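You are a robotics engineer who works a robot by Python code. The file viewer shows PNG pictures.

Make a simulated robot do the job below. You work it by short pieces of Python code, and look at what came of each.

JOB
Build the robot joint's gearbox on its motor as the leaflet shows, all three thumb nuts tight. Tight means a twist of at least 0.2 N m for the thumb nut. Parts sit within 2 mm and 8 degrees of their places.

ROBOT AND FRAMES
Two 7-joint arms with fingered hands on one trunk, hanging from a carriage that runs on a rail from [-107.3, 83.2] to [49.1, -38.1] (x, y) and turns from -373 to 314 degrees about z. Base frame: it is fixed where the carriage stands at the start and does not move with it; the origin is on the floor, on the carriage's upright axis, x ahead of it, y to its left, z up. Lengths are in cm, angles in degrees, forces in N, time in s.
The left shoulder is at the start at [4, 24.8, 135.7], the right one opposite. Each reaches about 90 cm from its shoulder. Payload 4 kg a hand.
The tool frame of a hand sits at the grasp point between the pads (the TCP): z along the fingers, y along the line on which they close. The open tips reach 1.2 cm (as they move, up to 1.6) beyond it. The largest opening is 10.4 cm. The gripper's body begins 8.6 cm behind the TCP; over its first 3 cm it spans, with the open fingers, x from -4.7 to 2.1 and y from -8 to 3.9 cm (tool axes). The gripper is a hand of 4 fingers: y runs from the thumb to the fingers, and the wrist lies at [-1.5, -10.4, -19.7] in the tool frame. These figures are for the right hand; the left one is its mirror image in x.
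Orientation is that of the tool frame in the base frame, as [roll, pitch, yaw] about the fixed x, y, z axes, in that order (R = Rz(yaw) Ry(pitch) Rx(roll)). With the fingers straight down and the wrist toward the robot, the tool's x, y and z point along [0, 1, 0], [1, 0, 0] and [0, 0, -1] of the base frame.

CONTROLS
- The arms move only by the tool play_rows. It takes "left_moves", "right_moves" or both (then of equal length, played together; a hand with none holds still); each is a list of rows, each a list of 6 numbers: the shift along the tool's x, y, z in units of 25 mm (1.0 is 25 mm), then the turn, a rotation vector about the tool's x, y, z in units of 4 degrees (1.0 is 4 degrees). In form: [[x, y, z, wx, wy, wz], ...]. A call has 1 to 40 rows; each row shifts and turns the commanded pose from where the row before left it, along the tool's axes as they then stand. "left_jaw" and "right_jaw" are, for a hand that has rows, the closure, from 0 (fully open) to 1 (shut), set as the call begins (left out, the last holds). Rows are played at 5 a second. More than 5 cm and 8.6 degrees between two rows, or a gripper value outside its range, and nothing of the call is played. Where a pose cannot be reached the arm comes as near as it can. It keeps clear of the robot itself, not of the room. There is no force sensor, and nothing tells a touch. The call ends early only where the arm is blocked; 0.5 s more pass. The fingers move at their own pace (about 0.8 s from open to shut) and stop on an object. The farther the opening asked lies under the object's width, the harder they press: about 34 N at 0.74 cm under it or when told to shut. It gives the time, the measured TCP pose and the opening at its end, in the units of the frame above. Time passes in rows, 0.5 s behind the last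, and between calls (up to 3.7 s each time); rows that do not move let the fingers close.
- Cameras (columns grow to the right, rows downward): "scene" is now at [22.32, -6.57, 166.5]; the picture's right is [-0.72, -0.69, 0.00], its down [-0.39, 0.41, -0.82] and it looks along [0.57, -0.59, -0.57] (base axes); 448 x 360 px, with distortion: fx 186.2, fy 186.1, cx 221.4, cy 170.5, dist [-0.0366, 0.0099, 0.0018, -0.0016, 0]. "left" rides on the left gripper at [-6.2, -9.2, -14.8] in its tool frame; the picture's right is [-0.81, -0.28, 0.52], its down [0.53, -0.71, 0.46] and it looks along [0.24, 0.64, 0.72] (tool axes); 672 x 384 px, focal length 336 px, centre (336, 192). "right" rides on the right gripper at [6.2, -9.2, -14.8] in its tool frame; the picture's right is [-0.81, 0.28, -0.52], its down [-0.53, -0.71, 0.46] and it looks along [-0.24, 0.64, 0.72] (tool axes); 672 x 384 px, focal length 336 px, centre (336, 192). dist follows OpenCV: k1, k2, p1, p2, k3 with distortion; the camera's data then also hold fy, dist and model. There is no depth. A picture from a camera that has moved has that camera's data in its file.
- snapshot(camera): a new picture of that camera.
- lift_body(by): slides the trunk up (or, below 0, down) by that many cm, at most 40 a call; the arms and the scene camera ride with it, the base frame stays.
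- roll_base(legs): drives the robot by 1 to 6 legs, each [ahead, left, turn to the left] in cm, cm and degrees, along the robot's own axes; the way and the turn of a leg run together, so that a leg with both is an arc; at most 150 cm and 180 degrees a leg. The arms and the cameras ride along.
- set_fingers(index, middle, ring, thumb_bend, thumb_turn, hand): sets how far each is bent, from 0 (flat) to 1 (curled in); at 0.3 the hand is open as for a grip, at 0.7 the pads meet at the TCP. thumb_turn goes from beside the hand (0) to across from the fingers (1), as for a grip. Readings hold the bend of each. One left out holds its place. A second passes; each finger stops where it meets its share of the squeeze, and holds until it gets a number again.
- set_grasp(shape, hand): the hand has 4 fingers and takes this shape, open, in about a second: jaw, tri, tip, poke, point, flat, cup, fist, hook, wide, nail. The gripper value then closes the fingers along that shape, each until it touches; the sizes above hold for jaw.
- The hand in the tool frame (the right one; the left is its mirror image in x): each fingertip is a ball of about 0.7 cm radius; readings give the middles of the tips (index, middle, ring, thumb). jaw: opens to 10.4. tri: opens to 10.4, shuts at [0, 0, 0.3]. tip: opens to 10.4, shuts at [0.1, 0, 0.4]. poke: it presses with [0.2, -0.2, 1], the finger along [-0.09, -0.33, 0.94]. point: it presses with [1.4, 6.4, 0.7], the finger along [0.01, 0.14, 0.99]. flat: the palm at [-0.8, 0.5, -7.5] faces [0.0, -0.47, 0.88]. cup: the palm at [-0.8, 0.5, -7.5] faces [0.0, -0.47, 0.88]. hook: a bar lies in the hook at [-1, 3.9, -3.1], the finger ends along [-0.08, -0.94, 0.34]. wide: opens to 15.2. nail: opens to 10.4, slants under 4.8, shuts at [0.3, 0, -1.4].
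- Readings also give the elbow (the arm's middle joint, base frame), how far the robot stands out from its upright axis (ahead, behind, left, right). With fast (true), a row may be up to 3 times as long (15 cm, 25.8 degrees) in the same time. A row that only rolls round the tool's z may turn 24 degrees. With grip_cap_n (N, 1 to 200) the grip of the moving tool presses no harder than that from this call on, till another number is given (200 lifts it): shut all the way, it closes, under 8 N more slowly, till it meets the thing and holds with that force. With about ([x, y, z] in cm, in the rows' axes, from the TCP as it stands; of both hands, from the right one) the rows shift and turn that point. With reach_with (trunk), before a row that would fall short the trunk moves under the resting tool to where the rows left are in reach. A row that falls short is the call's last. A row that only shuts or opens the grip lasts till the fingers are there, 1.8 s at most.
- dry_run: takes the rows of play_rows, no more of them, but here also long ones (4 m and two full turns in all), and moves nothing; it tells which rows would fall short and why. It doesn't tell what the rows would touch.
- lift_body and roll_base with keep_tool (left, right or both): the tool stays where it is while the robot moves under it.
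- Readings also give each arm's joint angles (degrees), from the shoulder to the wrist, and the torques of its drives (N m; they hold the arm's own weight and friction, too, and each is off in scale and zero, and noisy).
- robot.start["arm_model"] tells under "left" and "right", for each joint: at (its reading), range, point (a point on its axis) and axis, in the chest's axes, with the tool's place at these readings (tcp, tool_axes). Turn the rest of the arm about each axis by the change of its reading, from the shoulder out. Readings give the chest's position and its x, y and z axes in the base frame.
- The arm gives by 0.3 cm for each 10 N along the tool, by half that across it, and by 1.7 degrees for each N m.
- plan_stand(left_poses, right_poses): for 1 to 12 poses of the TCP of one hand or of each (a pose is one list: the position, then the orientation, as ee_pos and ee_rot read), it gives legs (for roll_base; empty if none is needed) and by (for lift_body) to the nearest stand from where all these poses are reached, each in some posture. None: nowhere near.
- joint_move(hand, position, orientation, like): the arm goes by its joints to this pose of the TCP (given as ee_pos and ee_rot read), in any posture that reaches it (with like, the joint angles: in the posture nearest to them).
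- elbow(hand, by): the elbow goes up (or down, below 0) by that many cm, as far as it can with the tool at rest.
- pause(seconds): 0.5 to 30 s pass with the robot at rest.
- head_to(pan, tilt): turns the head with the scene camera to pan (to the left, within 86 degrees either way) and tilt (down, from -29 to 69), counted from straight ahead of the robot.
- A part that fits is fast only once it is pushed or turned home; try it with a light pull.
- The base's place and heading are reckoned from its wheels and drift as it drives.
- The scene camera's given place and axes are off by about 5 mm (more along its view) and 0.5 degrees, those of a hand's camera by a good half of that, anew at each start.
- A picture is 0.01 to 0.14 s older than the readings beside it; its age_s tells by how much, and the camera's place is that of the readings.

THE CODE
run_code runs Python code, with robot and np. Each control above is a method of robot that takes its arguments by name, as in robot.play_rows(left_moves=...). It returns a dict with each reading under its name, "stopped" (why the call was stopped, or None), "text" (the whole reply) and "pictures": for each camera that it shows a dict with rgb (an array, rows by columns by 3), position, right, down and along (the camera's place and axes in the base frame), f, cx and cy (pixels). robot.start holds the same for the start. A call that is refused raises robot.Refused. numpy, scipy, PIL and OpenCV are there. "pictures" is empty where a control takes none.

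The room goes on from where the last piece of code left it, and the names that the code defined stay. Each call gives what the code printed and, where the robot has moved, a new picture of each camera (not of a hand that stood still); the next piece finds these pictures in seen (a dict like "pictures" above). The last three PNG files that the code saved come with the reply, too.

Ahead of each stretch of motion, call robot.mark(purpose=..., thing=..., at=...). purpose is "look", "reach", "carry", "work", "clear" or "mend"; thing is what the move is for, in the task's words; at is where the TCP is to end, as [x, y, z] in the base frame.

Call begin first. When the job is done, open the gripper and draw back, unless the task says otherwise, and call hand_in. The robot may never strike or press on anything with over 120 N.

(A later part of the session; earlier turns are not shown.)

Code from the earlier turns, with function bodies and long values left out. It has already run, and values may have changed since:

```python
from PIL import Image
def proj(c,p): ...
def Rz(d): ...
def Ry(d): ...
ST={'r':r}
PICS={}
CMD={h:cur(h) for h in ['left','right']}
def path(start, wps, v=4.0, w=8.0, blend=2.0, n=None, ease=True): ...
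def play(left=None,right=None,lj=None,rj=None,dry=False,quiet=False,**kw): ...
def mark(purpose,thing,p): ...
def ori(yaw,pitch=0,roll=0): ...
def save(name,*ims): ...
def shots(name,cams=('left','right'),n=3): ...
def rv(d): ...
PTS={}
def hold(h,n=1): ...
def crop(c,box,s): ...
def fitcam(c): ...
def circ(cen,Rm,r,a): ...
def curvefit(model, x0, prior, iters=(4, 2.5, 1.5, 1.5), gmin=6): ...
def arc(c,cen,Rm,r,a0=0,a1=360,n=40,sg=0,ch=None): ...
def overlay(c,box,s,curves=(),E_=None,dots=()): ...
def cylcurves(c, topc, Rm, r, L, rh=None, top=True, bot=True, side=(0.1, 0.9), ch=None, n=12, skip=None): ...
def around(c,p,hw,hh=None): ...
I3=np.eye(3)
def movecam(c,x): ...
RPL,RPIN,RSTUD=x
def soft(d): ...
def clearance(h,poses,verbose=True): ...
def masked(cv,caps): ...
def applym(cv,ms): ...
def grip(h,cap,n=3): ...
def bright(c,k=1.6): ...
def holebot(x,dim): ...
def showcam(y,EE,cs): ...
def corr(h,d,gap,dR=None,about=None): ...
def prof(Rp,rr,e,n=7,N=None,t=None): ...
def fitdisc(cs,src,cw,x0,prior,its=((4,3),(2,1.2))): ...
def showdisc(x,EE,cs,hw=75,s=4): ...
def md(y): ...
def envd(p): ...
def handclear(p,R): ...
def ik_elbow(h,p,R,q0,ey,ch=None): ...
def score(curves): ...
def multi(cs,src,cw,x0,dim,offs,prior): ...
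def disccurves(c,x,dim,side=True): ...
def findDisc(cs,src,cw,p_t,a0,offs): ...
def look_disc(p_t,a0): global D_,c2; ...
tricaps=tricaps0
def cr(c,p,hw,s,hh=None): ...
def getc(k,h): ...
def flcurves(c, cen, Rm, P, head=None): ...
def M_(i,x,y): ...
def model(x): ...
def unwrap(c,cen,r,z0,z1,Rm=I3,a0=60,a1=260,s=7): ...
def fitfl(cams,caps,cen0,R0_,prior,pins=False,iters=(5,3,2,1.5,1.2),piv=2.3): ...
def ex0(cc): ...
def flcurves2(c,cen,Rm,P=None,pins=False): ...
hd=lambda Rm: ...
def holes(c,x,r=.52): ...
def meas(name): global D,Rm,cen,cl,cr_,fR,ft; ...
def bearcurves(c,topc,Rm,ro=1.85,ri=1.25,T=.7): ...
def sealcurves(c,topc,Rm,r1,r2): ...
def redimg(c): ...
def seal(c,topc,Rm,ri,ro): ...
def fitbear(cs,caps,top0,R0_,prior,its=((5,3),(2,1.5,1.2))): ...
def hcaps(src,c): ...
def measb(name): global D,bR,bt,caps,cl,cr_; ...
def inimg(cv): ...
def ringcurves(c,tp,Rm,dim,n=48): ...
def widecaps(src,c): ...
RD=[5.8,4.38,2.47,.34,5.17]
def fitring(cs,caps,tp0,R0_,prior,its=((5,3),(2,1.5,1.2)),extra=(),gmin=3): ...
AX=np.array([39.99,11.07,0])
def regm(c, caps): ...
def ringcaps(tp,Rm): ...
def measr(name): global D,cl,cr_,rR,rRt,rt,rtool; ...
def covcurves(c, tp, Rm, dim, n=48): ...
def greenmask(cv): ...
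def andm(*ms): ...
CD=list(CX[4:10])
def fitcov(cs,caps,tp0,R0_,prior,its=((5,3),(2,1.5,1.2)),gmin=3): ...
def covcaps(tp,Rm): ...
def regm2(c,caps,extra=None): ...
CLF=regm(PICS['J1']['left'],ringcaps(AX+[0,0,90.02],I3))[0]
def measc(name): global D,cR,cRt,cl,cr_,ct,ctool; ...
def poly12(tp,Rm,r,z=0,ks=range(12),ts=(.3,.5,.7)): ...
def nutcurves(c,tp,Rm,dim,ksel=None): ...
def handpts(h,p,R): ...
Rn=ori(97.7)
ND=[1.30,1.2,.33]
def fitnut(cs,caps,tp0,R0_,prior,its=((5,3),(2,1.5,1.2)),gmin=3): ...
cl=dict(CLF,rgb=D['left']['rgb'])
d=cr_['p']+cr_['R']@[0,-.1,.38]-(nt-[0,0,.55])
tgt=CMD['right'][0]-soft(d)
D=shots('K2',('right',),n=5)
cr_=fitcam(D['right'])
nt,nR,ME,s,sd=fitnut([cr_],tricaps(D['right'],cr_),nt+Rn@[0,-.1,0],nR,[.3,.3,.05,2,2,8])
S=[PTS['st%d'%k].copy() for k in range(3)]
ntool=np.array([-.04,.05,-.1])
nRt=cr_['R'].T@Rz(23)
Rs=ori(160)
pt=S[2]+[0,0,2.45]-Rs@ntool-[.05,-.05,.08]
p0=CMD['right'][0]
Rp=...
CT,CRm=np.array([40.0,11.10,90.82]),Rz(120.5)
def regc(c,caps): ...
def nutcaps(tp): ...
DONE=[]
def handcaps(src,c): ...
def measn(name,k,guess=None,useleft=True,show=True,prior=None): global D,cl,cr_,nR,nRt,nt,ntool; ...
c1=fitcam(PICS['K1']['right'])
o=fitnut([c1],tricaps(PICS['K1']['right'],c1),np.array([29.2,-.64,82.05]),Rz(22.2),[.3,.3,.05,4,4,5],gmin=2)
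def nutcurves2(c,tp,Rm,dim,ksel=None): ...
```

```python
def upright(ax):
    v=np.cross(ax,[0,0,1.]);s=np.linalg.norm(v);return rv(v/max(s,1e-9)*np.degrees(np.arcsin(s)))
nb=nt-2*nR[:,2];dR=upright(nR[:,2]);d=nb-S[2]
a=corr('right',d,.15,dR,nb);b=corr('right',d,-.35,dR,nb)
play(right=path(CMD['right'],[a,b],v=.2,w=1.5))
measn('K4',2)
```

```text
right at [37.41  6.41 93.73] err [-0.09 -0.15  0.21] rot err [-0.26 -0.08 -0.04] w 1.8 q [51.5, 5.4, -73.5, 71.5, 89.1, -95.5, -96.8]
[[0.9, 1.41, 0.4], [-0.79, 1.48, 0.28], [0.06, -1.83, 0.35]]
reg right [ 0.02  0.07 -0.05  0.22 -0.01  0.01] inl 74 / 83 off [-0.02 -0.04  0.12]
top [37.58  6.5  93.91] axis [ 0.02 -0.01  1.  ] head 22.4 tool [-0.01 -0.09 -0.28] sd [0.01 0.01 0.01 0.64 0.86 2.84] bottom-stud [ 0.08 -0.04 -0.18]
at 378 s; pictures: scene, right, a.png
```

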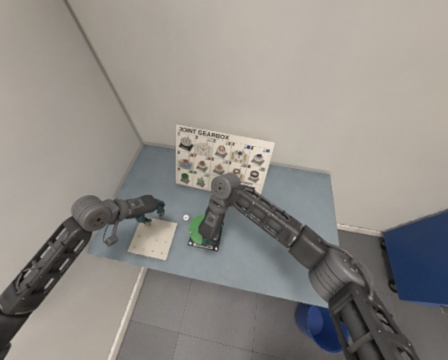

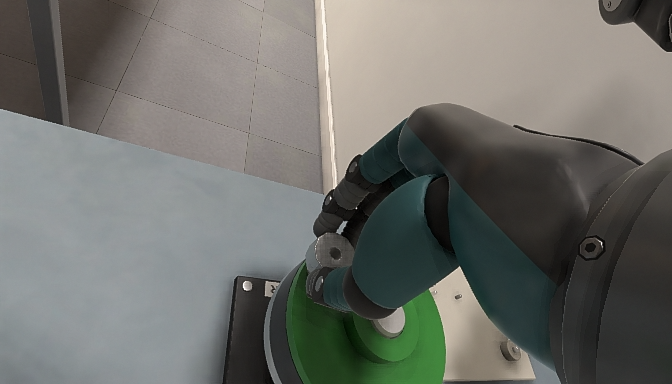

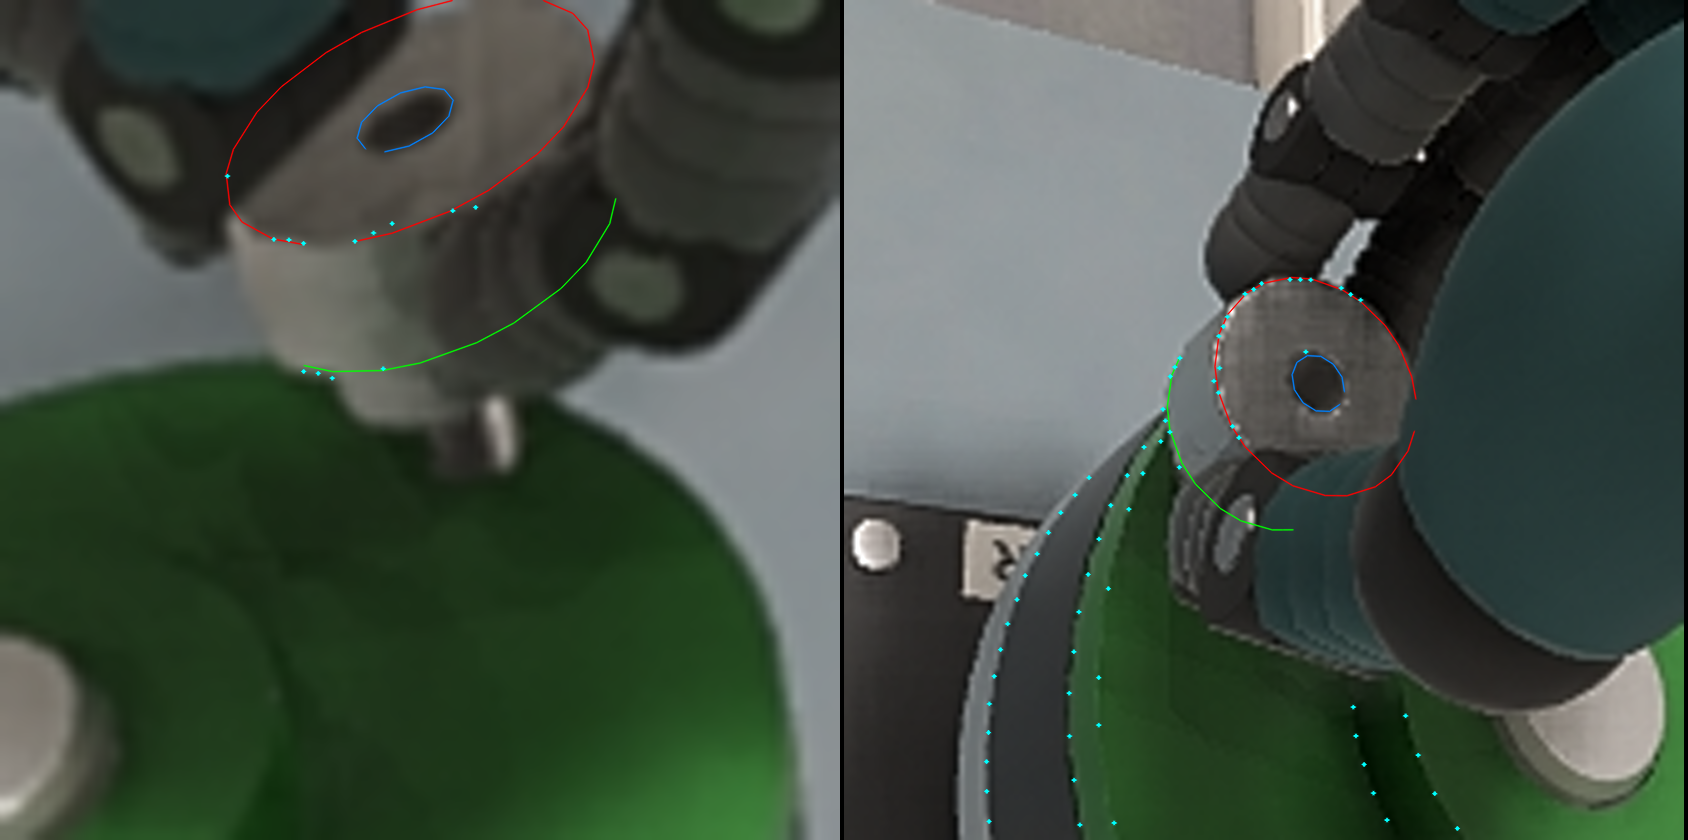

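```python
def turnposes(start,axis,deg,n,dz=0,shift=(0,0,0),ease=2,nshift=2):
    p0,R0_=start;out=[];w=np.ones(n)
    for j in range(ease): w[j]=w[-1-j]=(j+1)/(ease+1)
    s=np.cumsum(w)/w.sum();ax=np.array([axis[0],axis[1],0.])
    for j,u in enumerate(s):
        Q=Rz(deg*u);p=p0+np.array(shift)*min(1,(j+1)/nshift)
        out.append((ax+Q@(p-ax)+[0,0,dz*u],Q@R0_))
    return out
p0,R0_=CMD['right'];off=cr_['p']-p0
axc=p0+R0_@(ntool+[0,0,.6]);print(axc,off)
P1=turnposes(CMD['right'],axc+[-.06,.04,0],-180,24,dz=-.1,shift=(-.06,.04,-.12))
play(right=P1,dry=True)
```

```text
[37.56  6.53 93.2 ] [-0.02 -0.04  0.12]
every row is in reach
right fingertips at the last pose, as now bent (base frame): [[77.3, -51.9, 93.2], [75.9, -52.9, 93.2], [73.0, -52.0, 100.0], [75.0, -49.6, 93.1]]
at 378 s; pictures: scene
```

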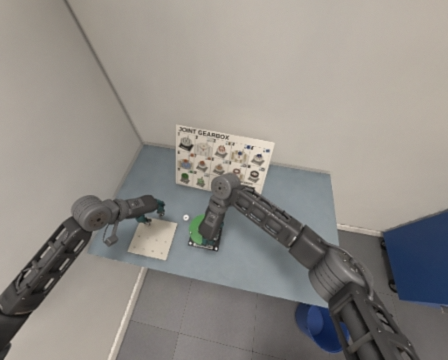

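```python
mark('work','thumb nut',P1[-1][0])
print(ST['r']['right_joint torques'])
play(right=P1)
print(ST['r']['right_joint torques'])
measn('K5',2)
```

```text
[15.33, -5.31, 6.15, 4.89, 0.56, 0.01, -0.06]
right at [37.51  6.47 93.4 ] err [-0.07 -0.08  0.1 ] rot err [ 0.32 -0.05  0.05] w 1.64 q [6.5, -1.2, -59.1, 105.1, -33.7, -97.4, 72.0]
[6.61, -8.14, 1.28, 7.88, -0.92, 0.55, -0.05]
[[0.9, 1.26, 0.41], [-0.79, 1.48, 0.28], [0.06, -1.88, 0.3]]
reg right [ 0.    0.07 -0.02 -0.13 -0.16  0.12] inl 194 / 221 off [0.02 0.04 0.11]
top [37.44  6.57 93.62] axis [-0.07 -0.01  1.  ] head 25.4 tool [-0.05 -0.13 -0.22] sd [0.01 0.02 0.02 0.53 0.93 2.82] bottom-stud [ 0.13  0.01 -0.46]
at 383 s; pictures: scene, right, a.png
```

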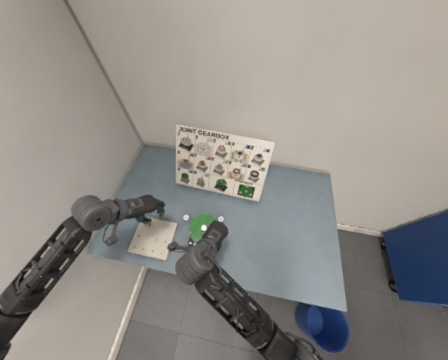

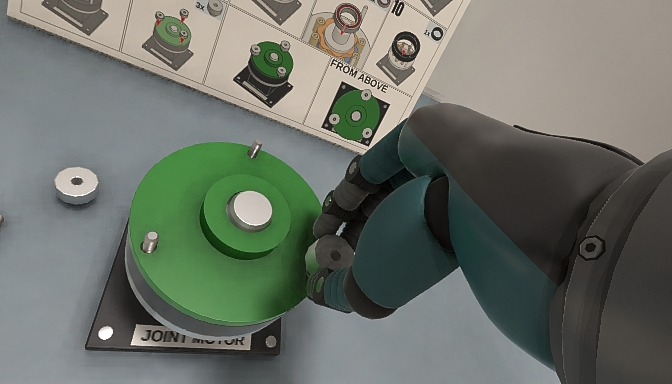

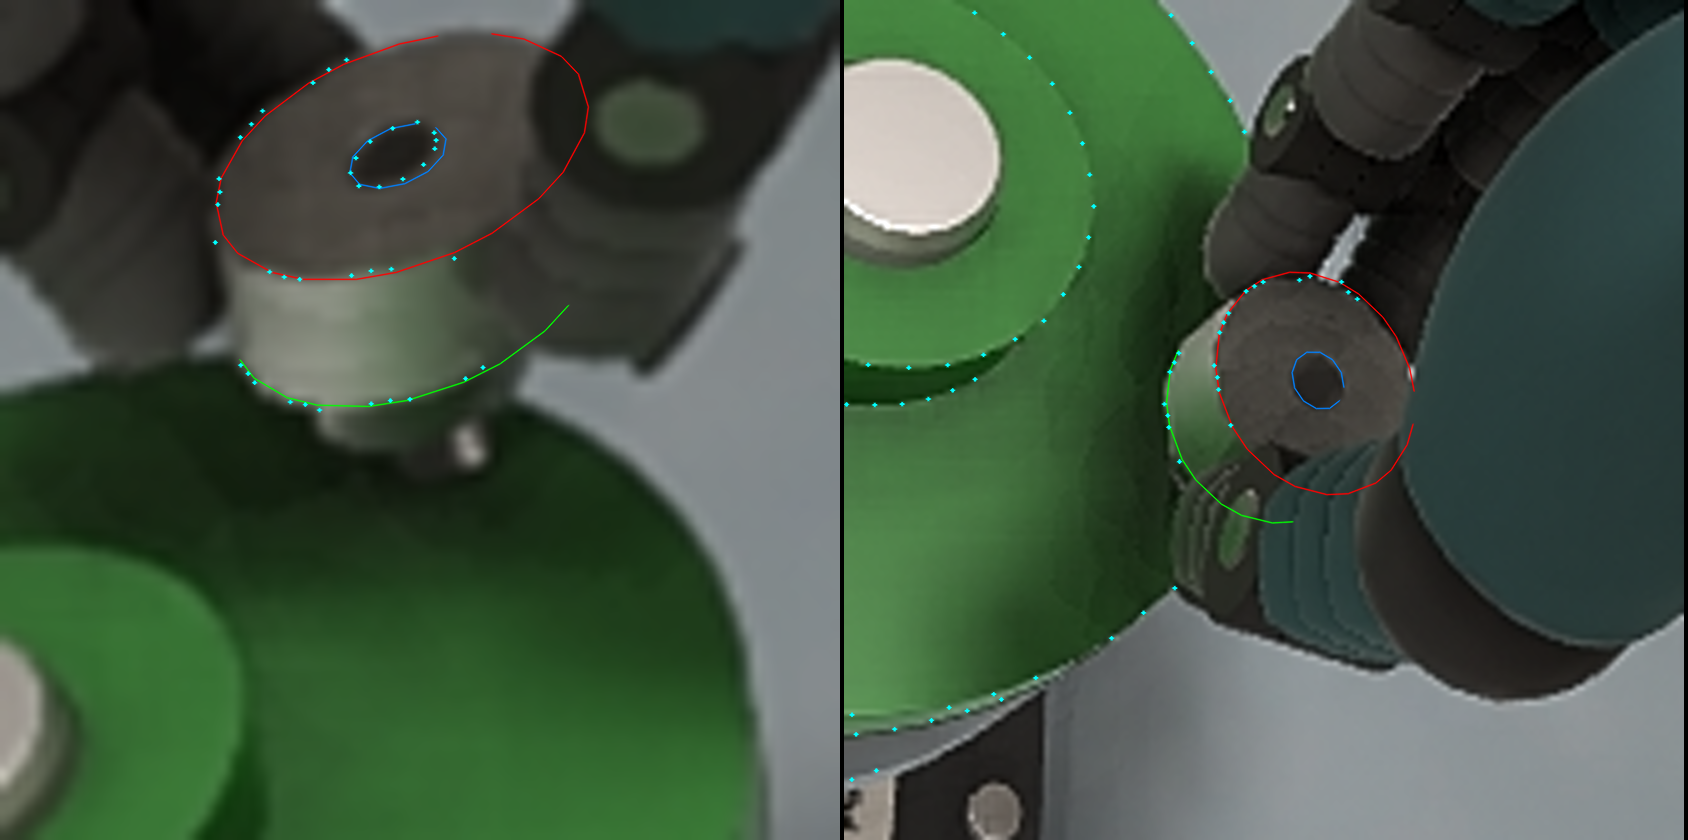

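```python
nb=nt-2*nR[:,2];dR=upright(nR[:,2]*[.6,.6,1]/np.linalg.norm(nR[:,2]*[.6,.6,1]))
p0,R0_=CMD['right'];piv=nt-nR[:,2]*1.3
p=p0+(dR-I3)@(p0-piv)+[-.02,0,-.4]
play(right=path(CMD['right'],[(p,dR@R0_)],v=.2,w=1.2))
print(ST['r']['right_joint torques'])
measn('K6',2)
```

```text
right at [37.61  6.6  93.19] err [0.01 0.05 0.29] rot err [ 0.15 -0.37  0.01] w 1.7 q [9.9, -0.4, -60.4, 104.3, -28.9, -100.0, 73.5]
[7.26, -7.58, 2.21, 6.85, -1.17, 0.36, -0.02]
[[0.72, 1.42, 0.38], [-0.79, 1.34, 0.27], [0.06, -1.88, 0.3]]
reg right [ 0.    0.06 -0.03 -0.07 -0.19 -0.03] inl 186 / 221 off [0.02 0.04 0.23]
top [37.42  6.62 93.4 ] axis [-0. -0.  1.] head 22.7 tool [-0.03 -0.19 -0.28] sd [0.01 0.02 0.02 0.48 0.8  2.54] bottom-stud [-0.03  0.05 -0.69]
at 384 s; pictures: scene, a.png
```

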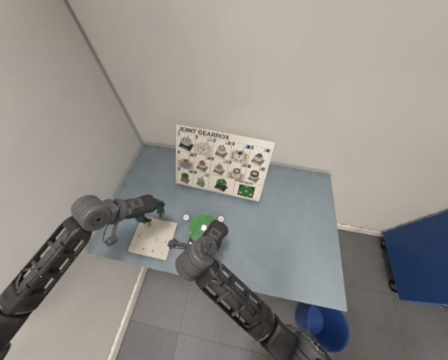

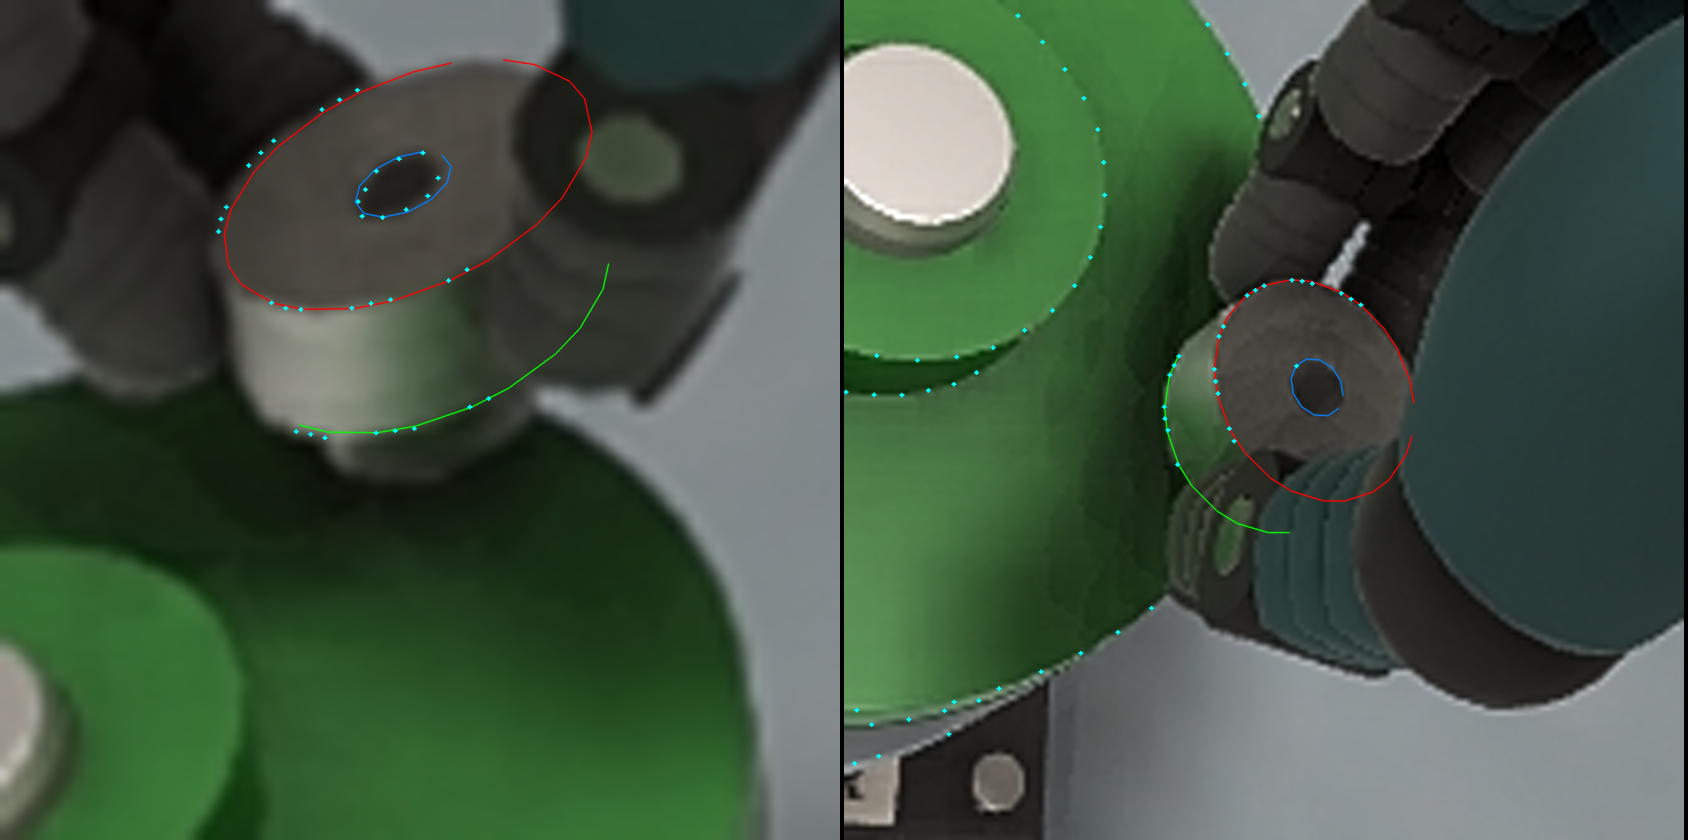

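```python
def rolls(p,y0,y1,step):
    tot=abs(y1-y0);n=int(np.ceil(tot/step))+1;w=np.ones(n);w[0]=w[-1]=.5
    return [(np.array(p,float),ori(y0+(y1-y0)*u)) for u in np.cumsum(w)/w.sum()]
def yawof(R): return np.degrees(np.arctan2(R[1,1],R[0,1]))
def back(k,ztop,y0=-20,y1=160,step=20,jaw=.655):
    pg=np.array([S[k][0],S[k][1],ztop-.3]);pl=np.array([*pg[:2],max(pg[2],93.05)])
    p0,R0_=CMD['right']
    P_=path(CMD['right'],[(pl,ori(y0))],n=2,ease=False)+rolls(pl,y0,y1,step)
    if pl[2]-pg[2]>.01: P_+=[(pg,ori(y1))]
    return play(right=P_,rj=jaw,quiet=True)
def drive(k,ztop,y0=160,y1=-20,step=15,cap=10,press=.15,wait=1):
    pg=np.array([S[k][0],S[k][1],ztop-.3-press])
    play(right=hold('right',1),rj=1,grip_cap_n=cap,quiet=True)
    print('gripped',ST['r']['right_gripper_width'],ST['r']['right_fingertips'],ST['r']['right_joint torques'],'t',ST['r']['clock'])
    r=play(right=[(pg,ori(y0))]*wait+rolls(pg,y0,y1,step));print(r['right_joint torques'],'t',r['clock']);return r
print(yawof(CMD['right'][1]))
back(2,93.4);print(ST['r']['clock'])
measn('K7',2,guess=S[2]+[0,0,1.31])
```

```text
-20.021062312089686
387.1
[[0.79, 2.59, 0.39], [-0.74, 2.58, 0.42], [0.03, -2.59, 0.3]]
reg right [ 0.02  0.08 -0.12  0.17  0.05  0.01] inl 79 / 81 off [ 0.08 -0.05  0.12]
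top [37.45  6.58 93.33] axis [-0.01 -0.01  1.  ] head 23.8 tool [-0.02  0.11 -0.1 ] sd [0.01 0.01 0.01 0.55 0.68 2.5 ] bottom-stud [ 0.    0.02 -0.76]
at 387 s; pictures: scene, right, a.png
```

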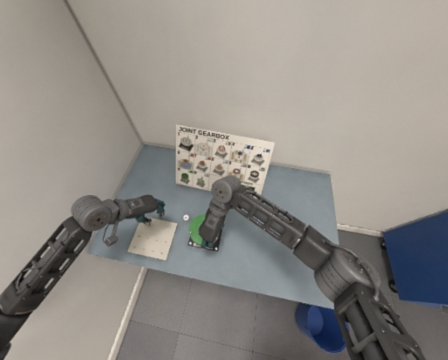

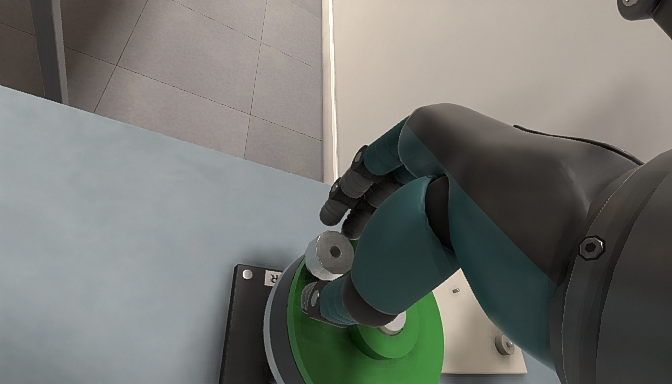

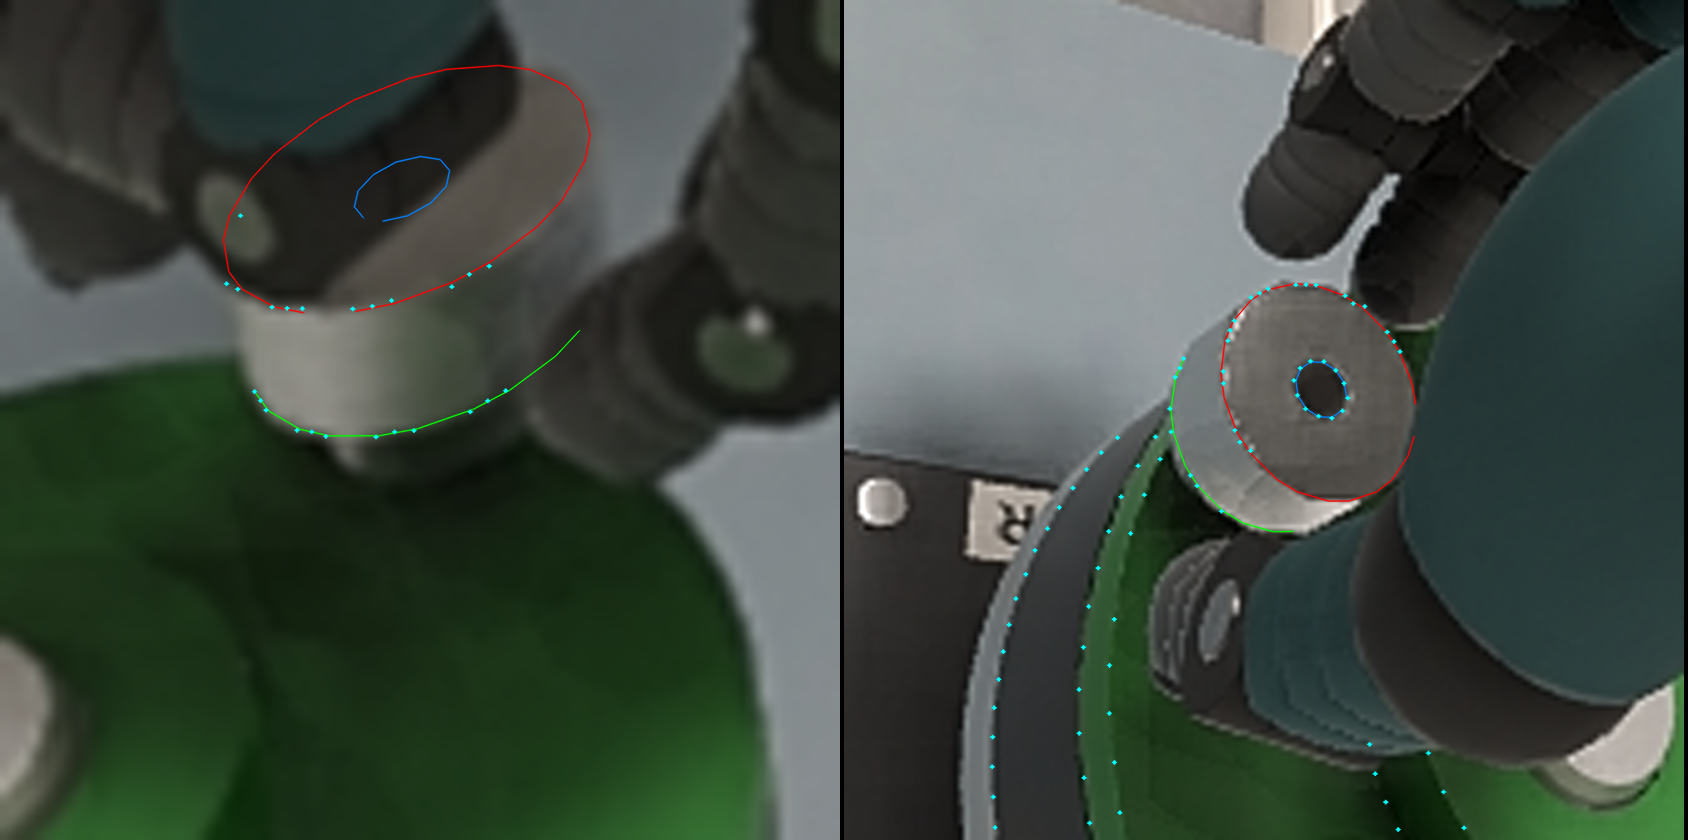

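```python
drive(2,93.35,step=13)
measn('K8',2,guess=S[2]+[0,0,1.22])
```

```text
gripped 2.0 [[0.86, 1.61, 0.44], [-0.93, 1.58, 0.33], [-2.52, -0.67, -6.12], [0.0, -1.73, 0.34]] [15.92, -4.96, 7.09, 5.0, 0.66, -0.09, -0.03] t 388.6
right at [37.41  6.46 93.16] err [-0.05 -0.11  0.26] rot err [ 0.19 -0.07 -0.3 ] w 1.86 q [11.4, -0.2, -61.3, 103.7, -27.2, -101.8, 74.2]
[7.8, -8.35, 1.74, 7.91, -0.93, 0.4, 0.01] t 392.2
[[0.76, 1.64, 0.43], [-0.93, 1.46, 0.39], [0.0, -1.73, 0.34]]
reg right [-0.02  0.06  0.   -0.02 -0.21  0.08] inl 190 / 221 off [-0.02 -0.04  0.2 ]
top [37.4   6.64 93.38] axis [-0.02 -0.01  1.  ] head 25.3 tool [ 0.09 -0.08 -0.28] sd [0.01 0.02 0.02 0.56 0.88 2.58] bottom-stud [-0.02  0.09 -0.71]
at 392 s; pictures: scene, right, a.png
```

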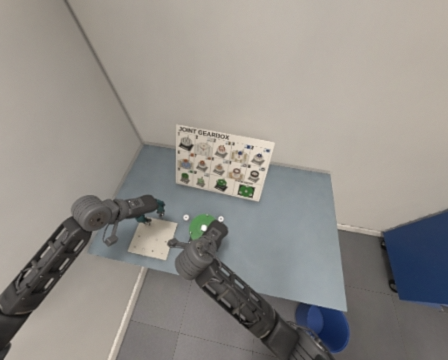

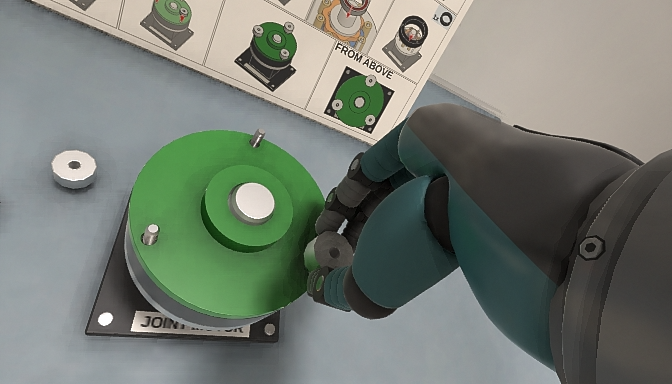

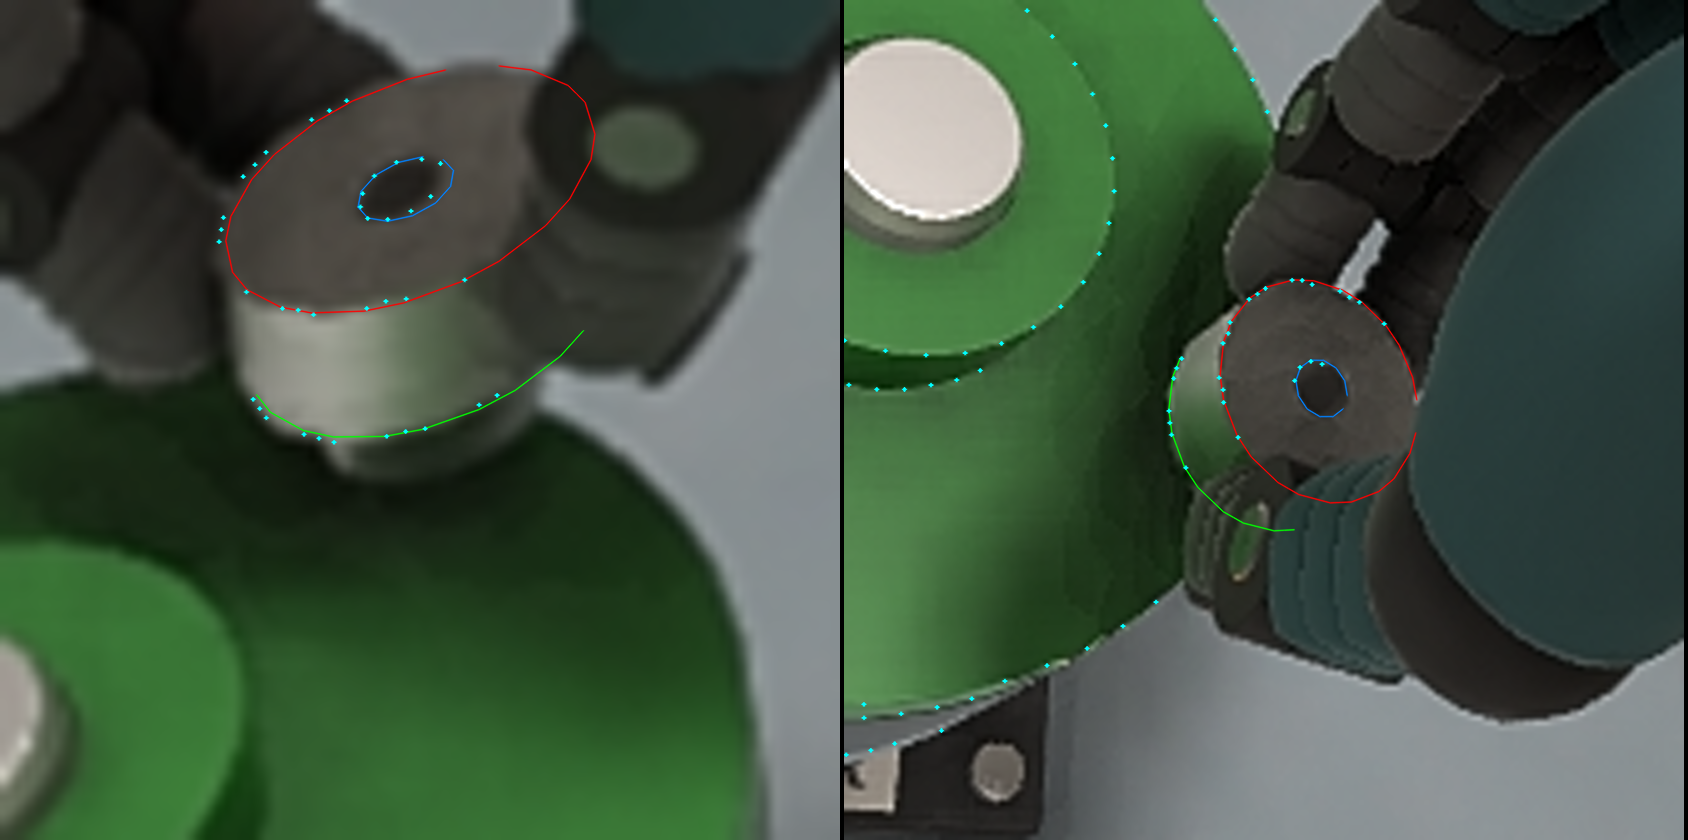

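```python
def nutz(src_left,k,z0,caps=(),cam=None):
    c=dict(cam or CLF,rgb=src_left['rgb'])
    o=max([fitnut([c],list(caps),np.array([S[k][0],S[k][1],z0]),Rz(h),[.02,.02,.3,.2,.2,8],its=((3,2),(1.5,1.2)),gmin=2) for h in (0,10,20)],key=lambda o:o[3])
    return o[0][2],hd(o[1])%30
def track(name,k,z0):
    D=shots(name,n=5);c0=fitcam(D['right'])
    z,h=nutz(D['left'],k,z0,handcaps(D['right'],c0));print(name,'z',round(z,3),'head',round(h,1));return z
for nm in ('K6','K8'):
    d_=PICS[nm];print(nm,nutz(d_['left'],2,93.38,handcaps(d_['right'],fitcam(d_['right']))))
z=93.35
for i in range(2):
    back(2,z);drive(2,z,step=15,press=.2);z=track('K9_%d'%i,2,z-.03)
save('a.png',*[crop(PICS[nm]['left'],around(CLF,S[2]+[0,0,.3],30),7) for nm in ('K6','K8','K9_0','K9_1')])
```

```text
K6 (np.float64(93.37368810638195), np.float64(14.45333582151889))
K8 (np.float64(93.34203376932234), np.float64(11.625914523964257))
gripped 1.86 [[0.82, 1.69, 0.45], [-0.76, 1.47, 0.32], [-2.51, -0.69, -6.15], [0.03, -1.72, 0.36]] [15.69, -4.35, 6.69, 4.76, 0.59, -0.21, -0.01] t 397.7
right at [37.37  6.37 93.15] err [-0.09 -0.2   0.3 ] rot err [ 0.28 -0.1  -0.  ] w 1.97 q [12.9, 0.8, -62.6, 103.8, -25.4, -102.2, 75.5]
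[7.17, -9.09, 1.46, 6.79, -0.29, 0.87, 0.03] t 400.9
K9_0 z 93.235 head 29.9
gripped 2.07 [[0.82, 1.73, 0.46], [-0.9, 1.48, 0.39], [-2.46, -0.69, -5.81], [0.02, -1.77, 0.3]] [15.38, -4.82, 6.72, 4.66, 0.75, -0.19, -0.02] t 405.1
right at [37.39  6.39 93.02] err [-0.07 -0.18  0.29] rot err [-0.09  0.03 -0.  ] w 1.77 q [13.8, 1.2, -63.5, 103.5, -24.6, -102.7, 76.6]
[7.48, -7.8, 1.87, 6.88, -0.61, 0.93, 0.12] t 408.7
K9_1 z 93.19 head 5.1
at 409 s; pictures: scene, a.png
```

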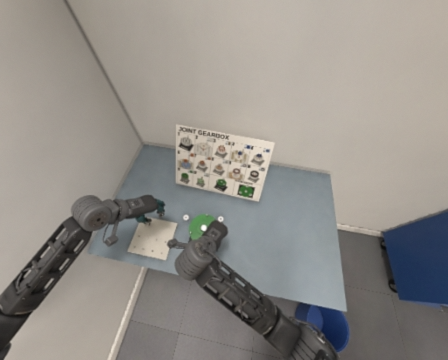

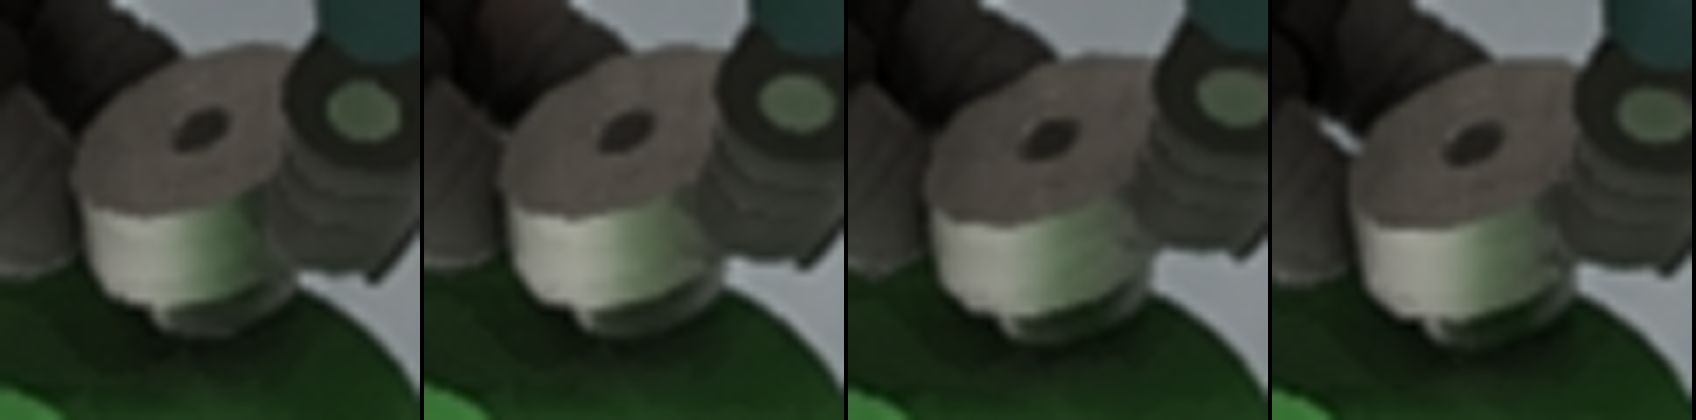

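```python
ZS=[z]
for i in range(2,6):
    back(2,z);drive(2,z,step=17,press=.08,wait=1);z=track('K9_%d'%i,2,z-.06);ZS.append(z)
    if ZS[-2]-z<.015 or z<92.9: break
save('a.png',*[crop(PICS[nm]['left'],around(CLF,S[2]+[0,0,.3],30),7) for nm in ['K9_%d'%j for j in range(2,i+1)]])
```

```text
gripped 2.17 [[0.74, 1.72, 0.32], [-0.83, 1.66, 0.4], [-2.48, -0.74, -5.76], [0.0, -1.79, 0.23]] [15.72, -4.44, 6.71, 4.25, 0.56, -0.18, -0.05] t 413.1
right at [37.51  6.53 93.07] err [ 0.05 -0.04  0.26] rot err [ 0.43 -0.27 -0.3 ] w 2.01 q [15.0, 1.9, -64.4, 103.7, -23.4, -103.0, 78.2]
[9.0, -7.62, 3.37, 7.77, -1.27, 0.57, 0.02] t 416.1
K9_2 z 93.188 head 2.6
at 416 s; pictures: scene, a.png
```

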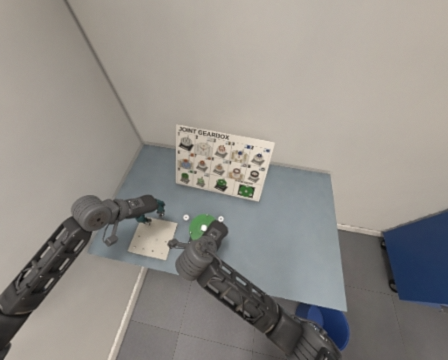

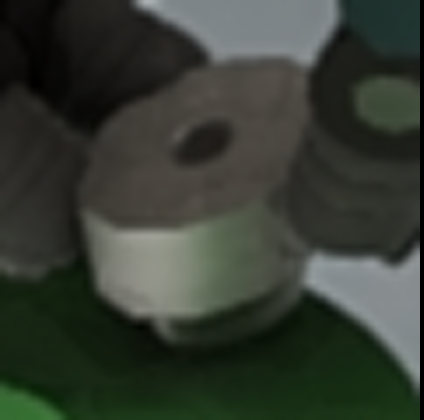

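```python
def gam(c,g=.55): return dict(c,rgb=(255*(c['rgb']/255.)**g).astype(np.uint8))
ims=[]
for nm,z_ in (('K5',93.62),('K6',93.37),('K8',93.34),('K9_0',93.235),('K9_1',93.19),('K9_2',93.19)):
    c=gam(dict(CLF,rgb=PICS[nm]['left']['rgb']))
    a=np.arange(0,361,10)
    ims.append(overlay(c,around(CLF,S[2]+[0,0,0],28),10,[circ([*S[2][:2],90.82],I3,.87,a),circ([*S[2][:2],z_-2.0],I3,.87,a[3:22])]))
Image.fromarray(np.vstack([np.hstack(ims[:3]),np.hstack(ims[3:])])).save('a.png')
ims=[]
for nm in ('K6','K8','K9_0','K9_1','K9_2'):
    c=gam(PICS[nm]['right']);ims.append(crop(c,(290,195,380,315),4))
save('b.png',*ims)
```

```text
at 416 s; pictures: a.png, b.png
```

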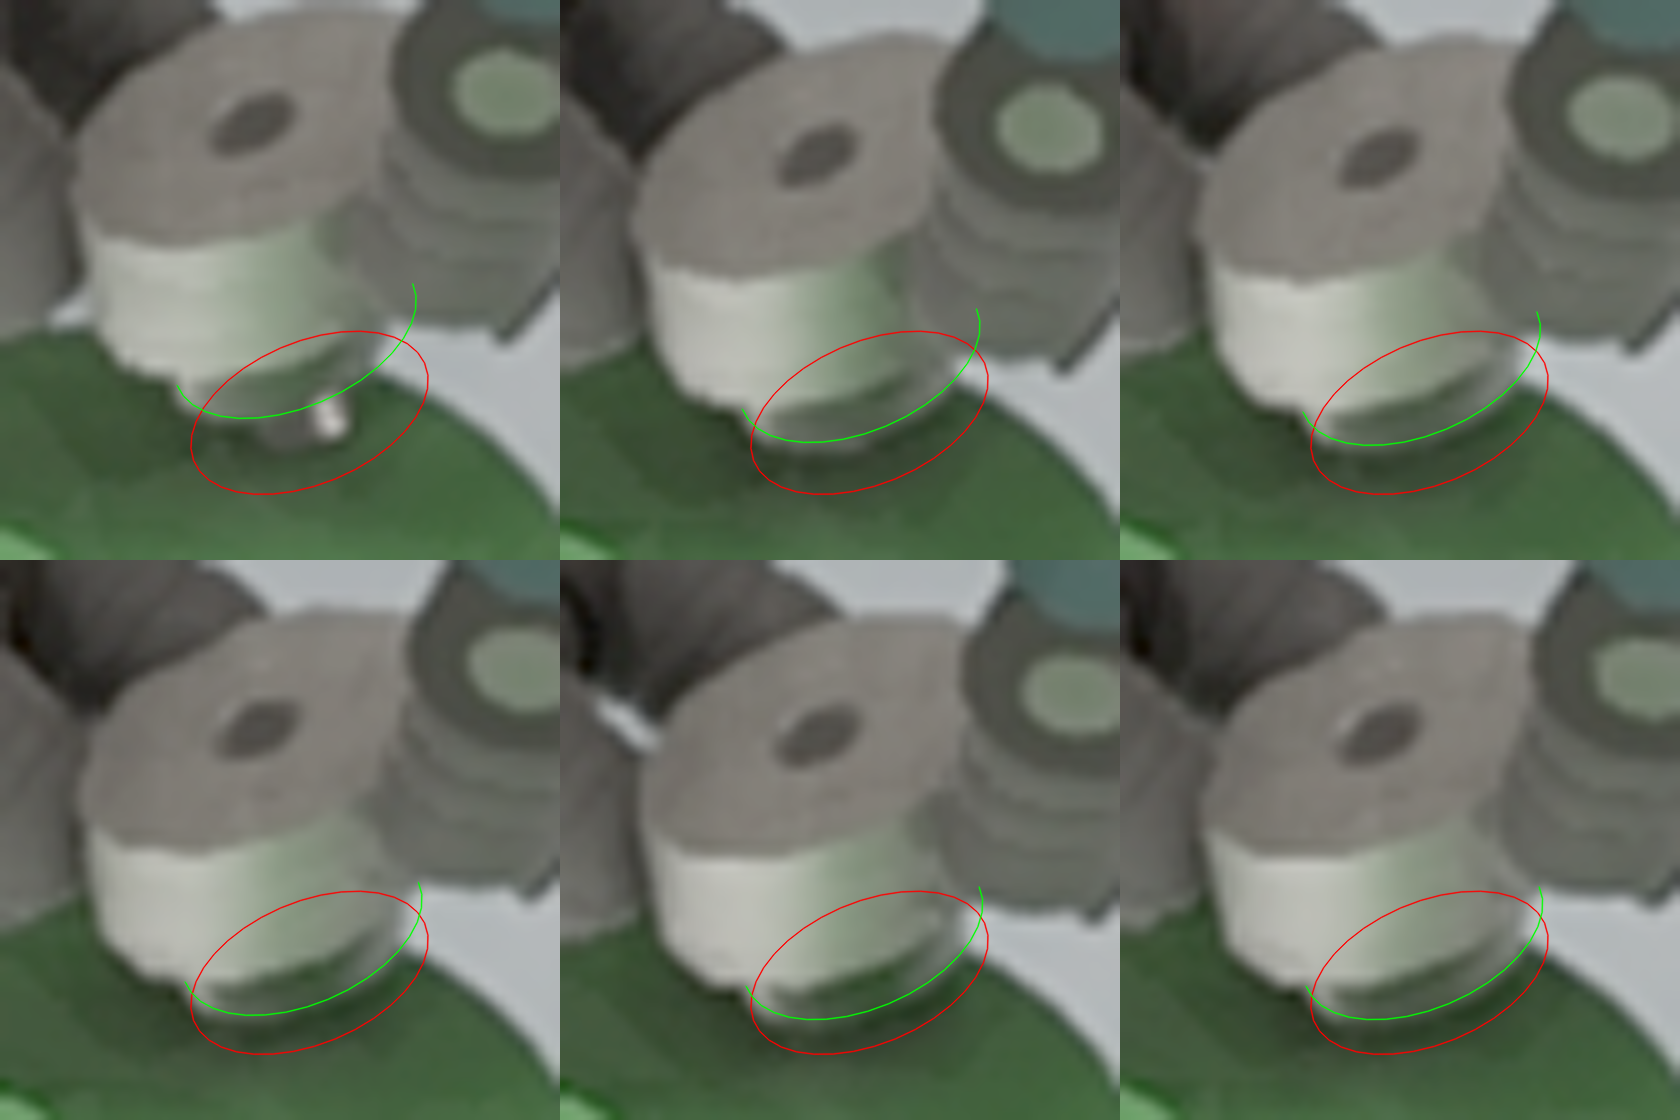

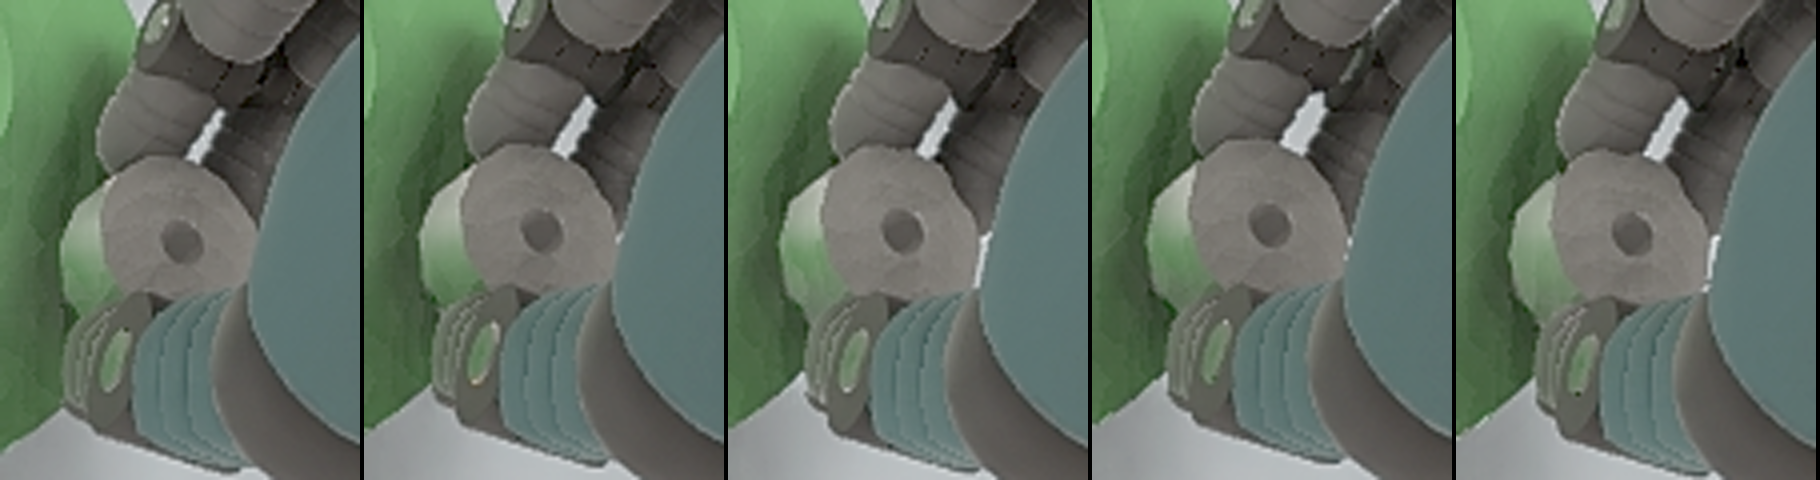

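```python
for nm in ('K3','K5','K6','K8','K9_0','K9_1','K9_2'): print(nm,PICS[nm]['right']['tips'].tolist())
print(ST['r']['text'])
for nm,z_ in (('K7',93.33),('K8',93.34),('K9_0',93.235),('K9_1',93.19),('K9_2',93.19)):
    d_=PICS[nm];c0=fitcam(d_['right']);g=np.array([*S[2][:2],z_])
    c,_=regc(d_['right'],handcaps(d_['right'],c0)+nutcaps(g))
    o=max([fitnut([c,dict(CLF,rgb=d_['left']['rgb'])],handcaps(d_['right'],c),g,Rz(h),[.1,.1,.1,2,2,8],gmin=2,its=((3,2),(1.5,1.2))) for h in (0,10,20)],key=lambda o:o[3])
    print(nm,o[0].round(2),o[1][:,2].round(3),round(hd(o[1])%30,1),'tool',(c['R'].T@(o[0]-c['p'])).round(2))
```

```text
K3 [[0.89, 1.49, 0.4], [-0.86, 1.61, 0.36], [-2.58, -0.44, -6.62], [0.09, -1.71, 0.22]]
K5 [[0.9, 1.26, 0.41], [-0.79, 1.48, 0.28], [-2.58, -0.44, -6.62], [0.06, -1.88, 0.3]]
K6 [[0.72, 1.42, 0.38], [-0.79, 1.34, 0.27], [-2.58, -0.44, -6.62], [0.06, -1.88, 0.3]]
K8 [[0.76, 1.64, 0.43], [-0.93, 1.46, 0.39], [-2.47, -0.42, -6.64], [0.0, -1.73, 0.34]]
K9_0 [[0.8, 1.6, 0.32], [-0.85, 1.39, 0.29], [-2.47, -0.37, -6.62], [-0.08, -1.77, 0.12]]
K9_1 [[0.92, 1.58, 0.4], [-0.9, 1.35, 0.31], [-2.48, -0.57, -6.46], [-0.1, -1.64, 0.27]]
K9_2 [[0.8, 1.43, 0.28], [-0.95, 1.35, 0.38], [-2.51, -0.54, -6.67], [-0.12, -1.81, 0.18]]
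clock: 416.1
left_ee_pos: [90.52, -34.44, 98.09]
left_ee_rot: [179.9, 0.0, 11.6]
left_gripper_width: 2.49
left_shape: tri
left_bend: [0.6, 0.6, 0.95, 0.61, 1.0]
left_fingertips: [[-0.94, 2.02, 0.36], [0.91, 1.97, 0.4], [2.52, -0.8, -5.55], [0.01, -2.07, 0.33]]
left_joint angles: [-20.7, 42.9, 6.6, 128.2, 55.7, -66.7, -20.0]
left_joint torques: [5.03, 6.92, 6.31, 6.36, 0.37, 0.63, -0.07]
left_elbow: [70.49, 4.99, 112.6]
right_ee_pos: [75.75, -51.08, 93.07]
right_ee_rot: [179.9, -0.5, 31.3]
right_gripper_width: 2.01
right_shape: tri
right_bend: [0.65, 0.65, 1.0, 0.62, 1.0]
right_fingertips: [[0.8, 1.43, 0.28], [-0.95, 1.35, 0.38], [-2.51, -0.54, -6.67], [-0.12, -1.81, 0.18]]
right_joint angles: [15.0, 1.9, -64.4, 103.7, -23.4, -103.0, 78.2]
right_joint torques: [9.0, -7.62, 3.37, 7.77, -1.27, 0.57, 0.02]
right_elbow: [38.56, -59.38, 104.8]
right joints allow a turn about the tool's z of: [20.0, -280.0]
trunk travel left (down, up): [-47.9, 28.4]
robot x, y, heading: [42.41, -32.93, -38.5]
stands out: [44.4, 9.4, 55.2, 31.7]
chest position: [42.23, -32.78, 135.77]
chest axes: [[0.7837, -0.6211, -0.0005], [0.6211, 0.7837, 0.0002], [0.0003, -0.0004, 1.0]]
head pan, tilt: [12.0, 58.1]
reg right [ 0.02  0.08 -0.12  0.17  0.05  0.01] inl 79 / 81 off [ 0.08 -0.05  0.12]
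K7 [37.45  6.58 93.32] [-0.01 -0.    1.  ] 22.2 tool [-0.03  0.11 -0.1 ]
reg right [-0.02  0.06  0.   -0.02 -0.21  0.08] inl 190 / 221 off [-0.02 -0.04  0.2 ]
K8 [37.4   6.67 93.4 ] [-0.01 -0.    1.  ] 0.9 tool [ 0.11 -0.08 -0.31]
reg right [ 0.09  0.09 -0.08 -0.18 -0.18  0.26] inl 195 / 222 off [-0.01 -0.08  0.21]
K9_0 [37.43  6.61 93.25] [-0.01 -0.01  1.  ] 28.1 tool [ 0.11 -0.06 -0.19]
reg right [-0.02  0.16 -0.04 -0.06 -0.22  0.  ] inl 194 / 222 off [-0.07 -0.08  0.19]
K9_1 [37.45  6.59 93.19] [-0.01 -0.    1.  ] 2.7 tool [ 0.12  0.03 -0.26]
reg right [-0.08  0.06 -0.08 -0.11 -0.26  0.13] inl 196 / 222 off [ 0.02 -0.04  0.17]
K9_2 [37.39  6.66 93.25] [ 0.01 -0.    1.  ] 2.9 tool [ 0.09 -0.12 -0.27]
at 416 s; pictures: none, as the robot has not moved
```

```python
def holez(d_,k,z0,verbose=False):
    c0=fitcam(d_['right']);g=np.array([*S[k][:2],z0])
    import io,contextlib
    with contextlib.redirect_stdout(io.StringIO()):
        c,_=regc(d_['left'],handcaps(d_['right'],c0)+nutcaps(g)+sum([nutcaps(S[j]+[0,0,.73]) for j in DONE],[]))
    v=c['position']-g;t=np.cross(v,[0,0,1.]);t/=np.linalg.norm(t)
    x,sd,E_=curvefit(lambda x:[arc(c,g+[0,0,x[0]]+t*x[1],I3,x[2],0,345,24)],[0,0,.31],[.3,.1,.02],(2.5,1.5,1),gmin=2)
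    return round(z0+x[0],3),round(x[1],3),round(x[2],3),proj(c,CT)[0].round(2)
for nm,z_ in (('K5',93.62),('K6',93.37),('K8',93.34),('K9_0',93.235),('K9_1',93.19),('K9_2',93.19)): print(nm,holez(PICS[nm],2,z_))
```

```text
K5 (np.float64(93.621), np.float64(-0.015), np.float64(0.303), array([460.92,  87.58]))
K6 (np.float64(93.342), np.float64(-0.021), np.float64(0.301), array([460.78,  87.6 ]))
K8 (np.float64(93.292), np.float64(-0.017), np.float64(0.298), array([460.83,  87.35]))
K9_0 (np.float64(93.242), np.float64(-0.011), np.float64(0.305), array([460.71,  87.95]))
K9_1 (np.float64(93.188), np.float64(-0.009), np.float64(0.304), array([460.73,  87.97]))
K9_2 (np.float64(93.143), np.float64(-0.012), np.float64(0.302), array([460.73,  87.41]))
at 416 s; pictures: none, as the robot has not moved
```

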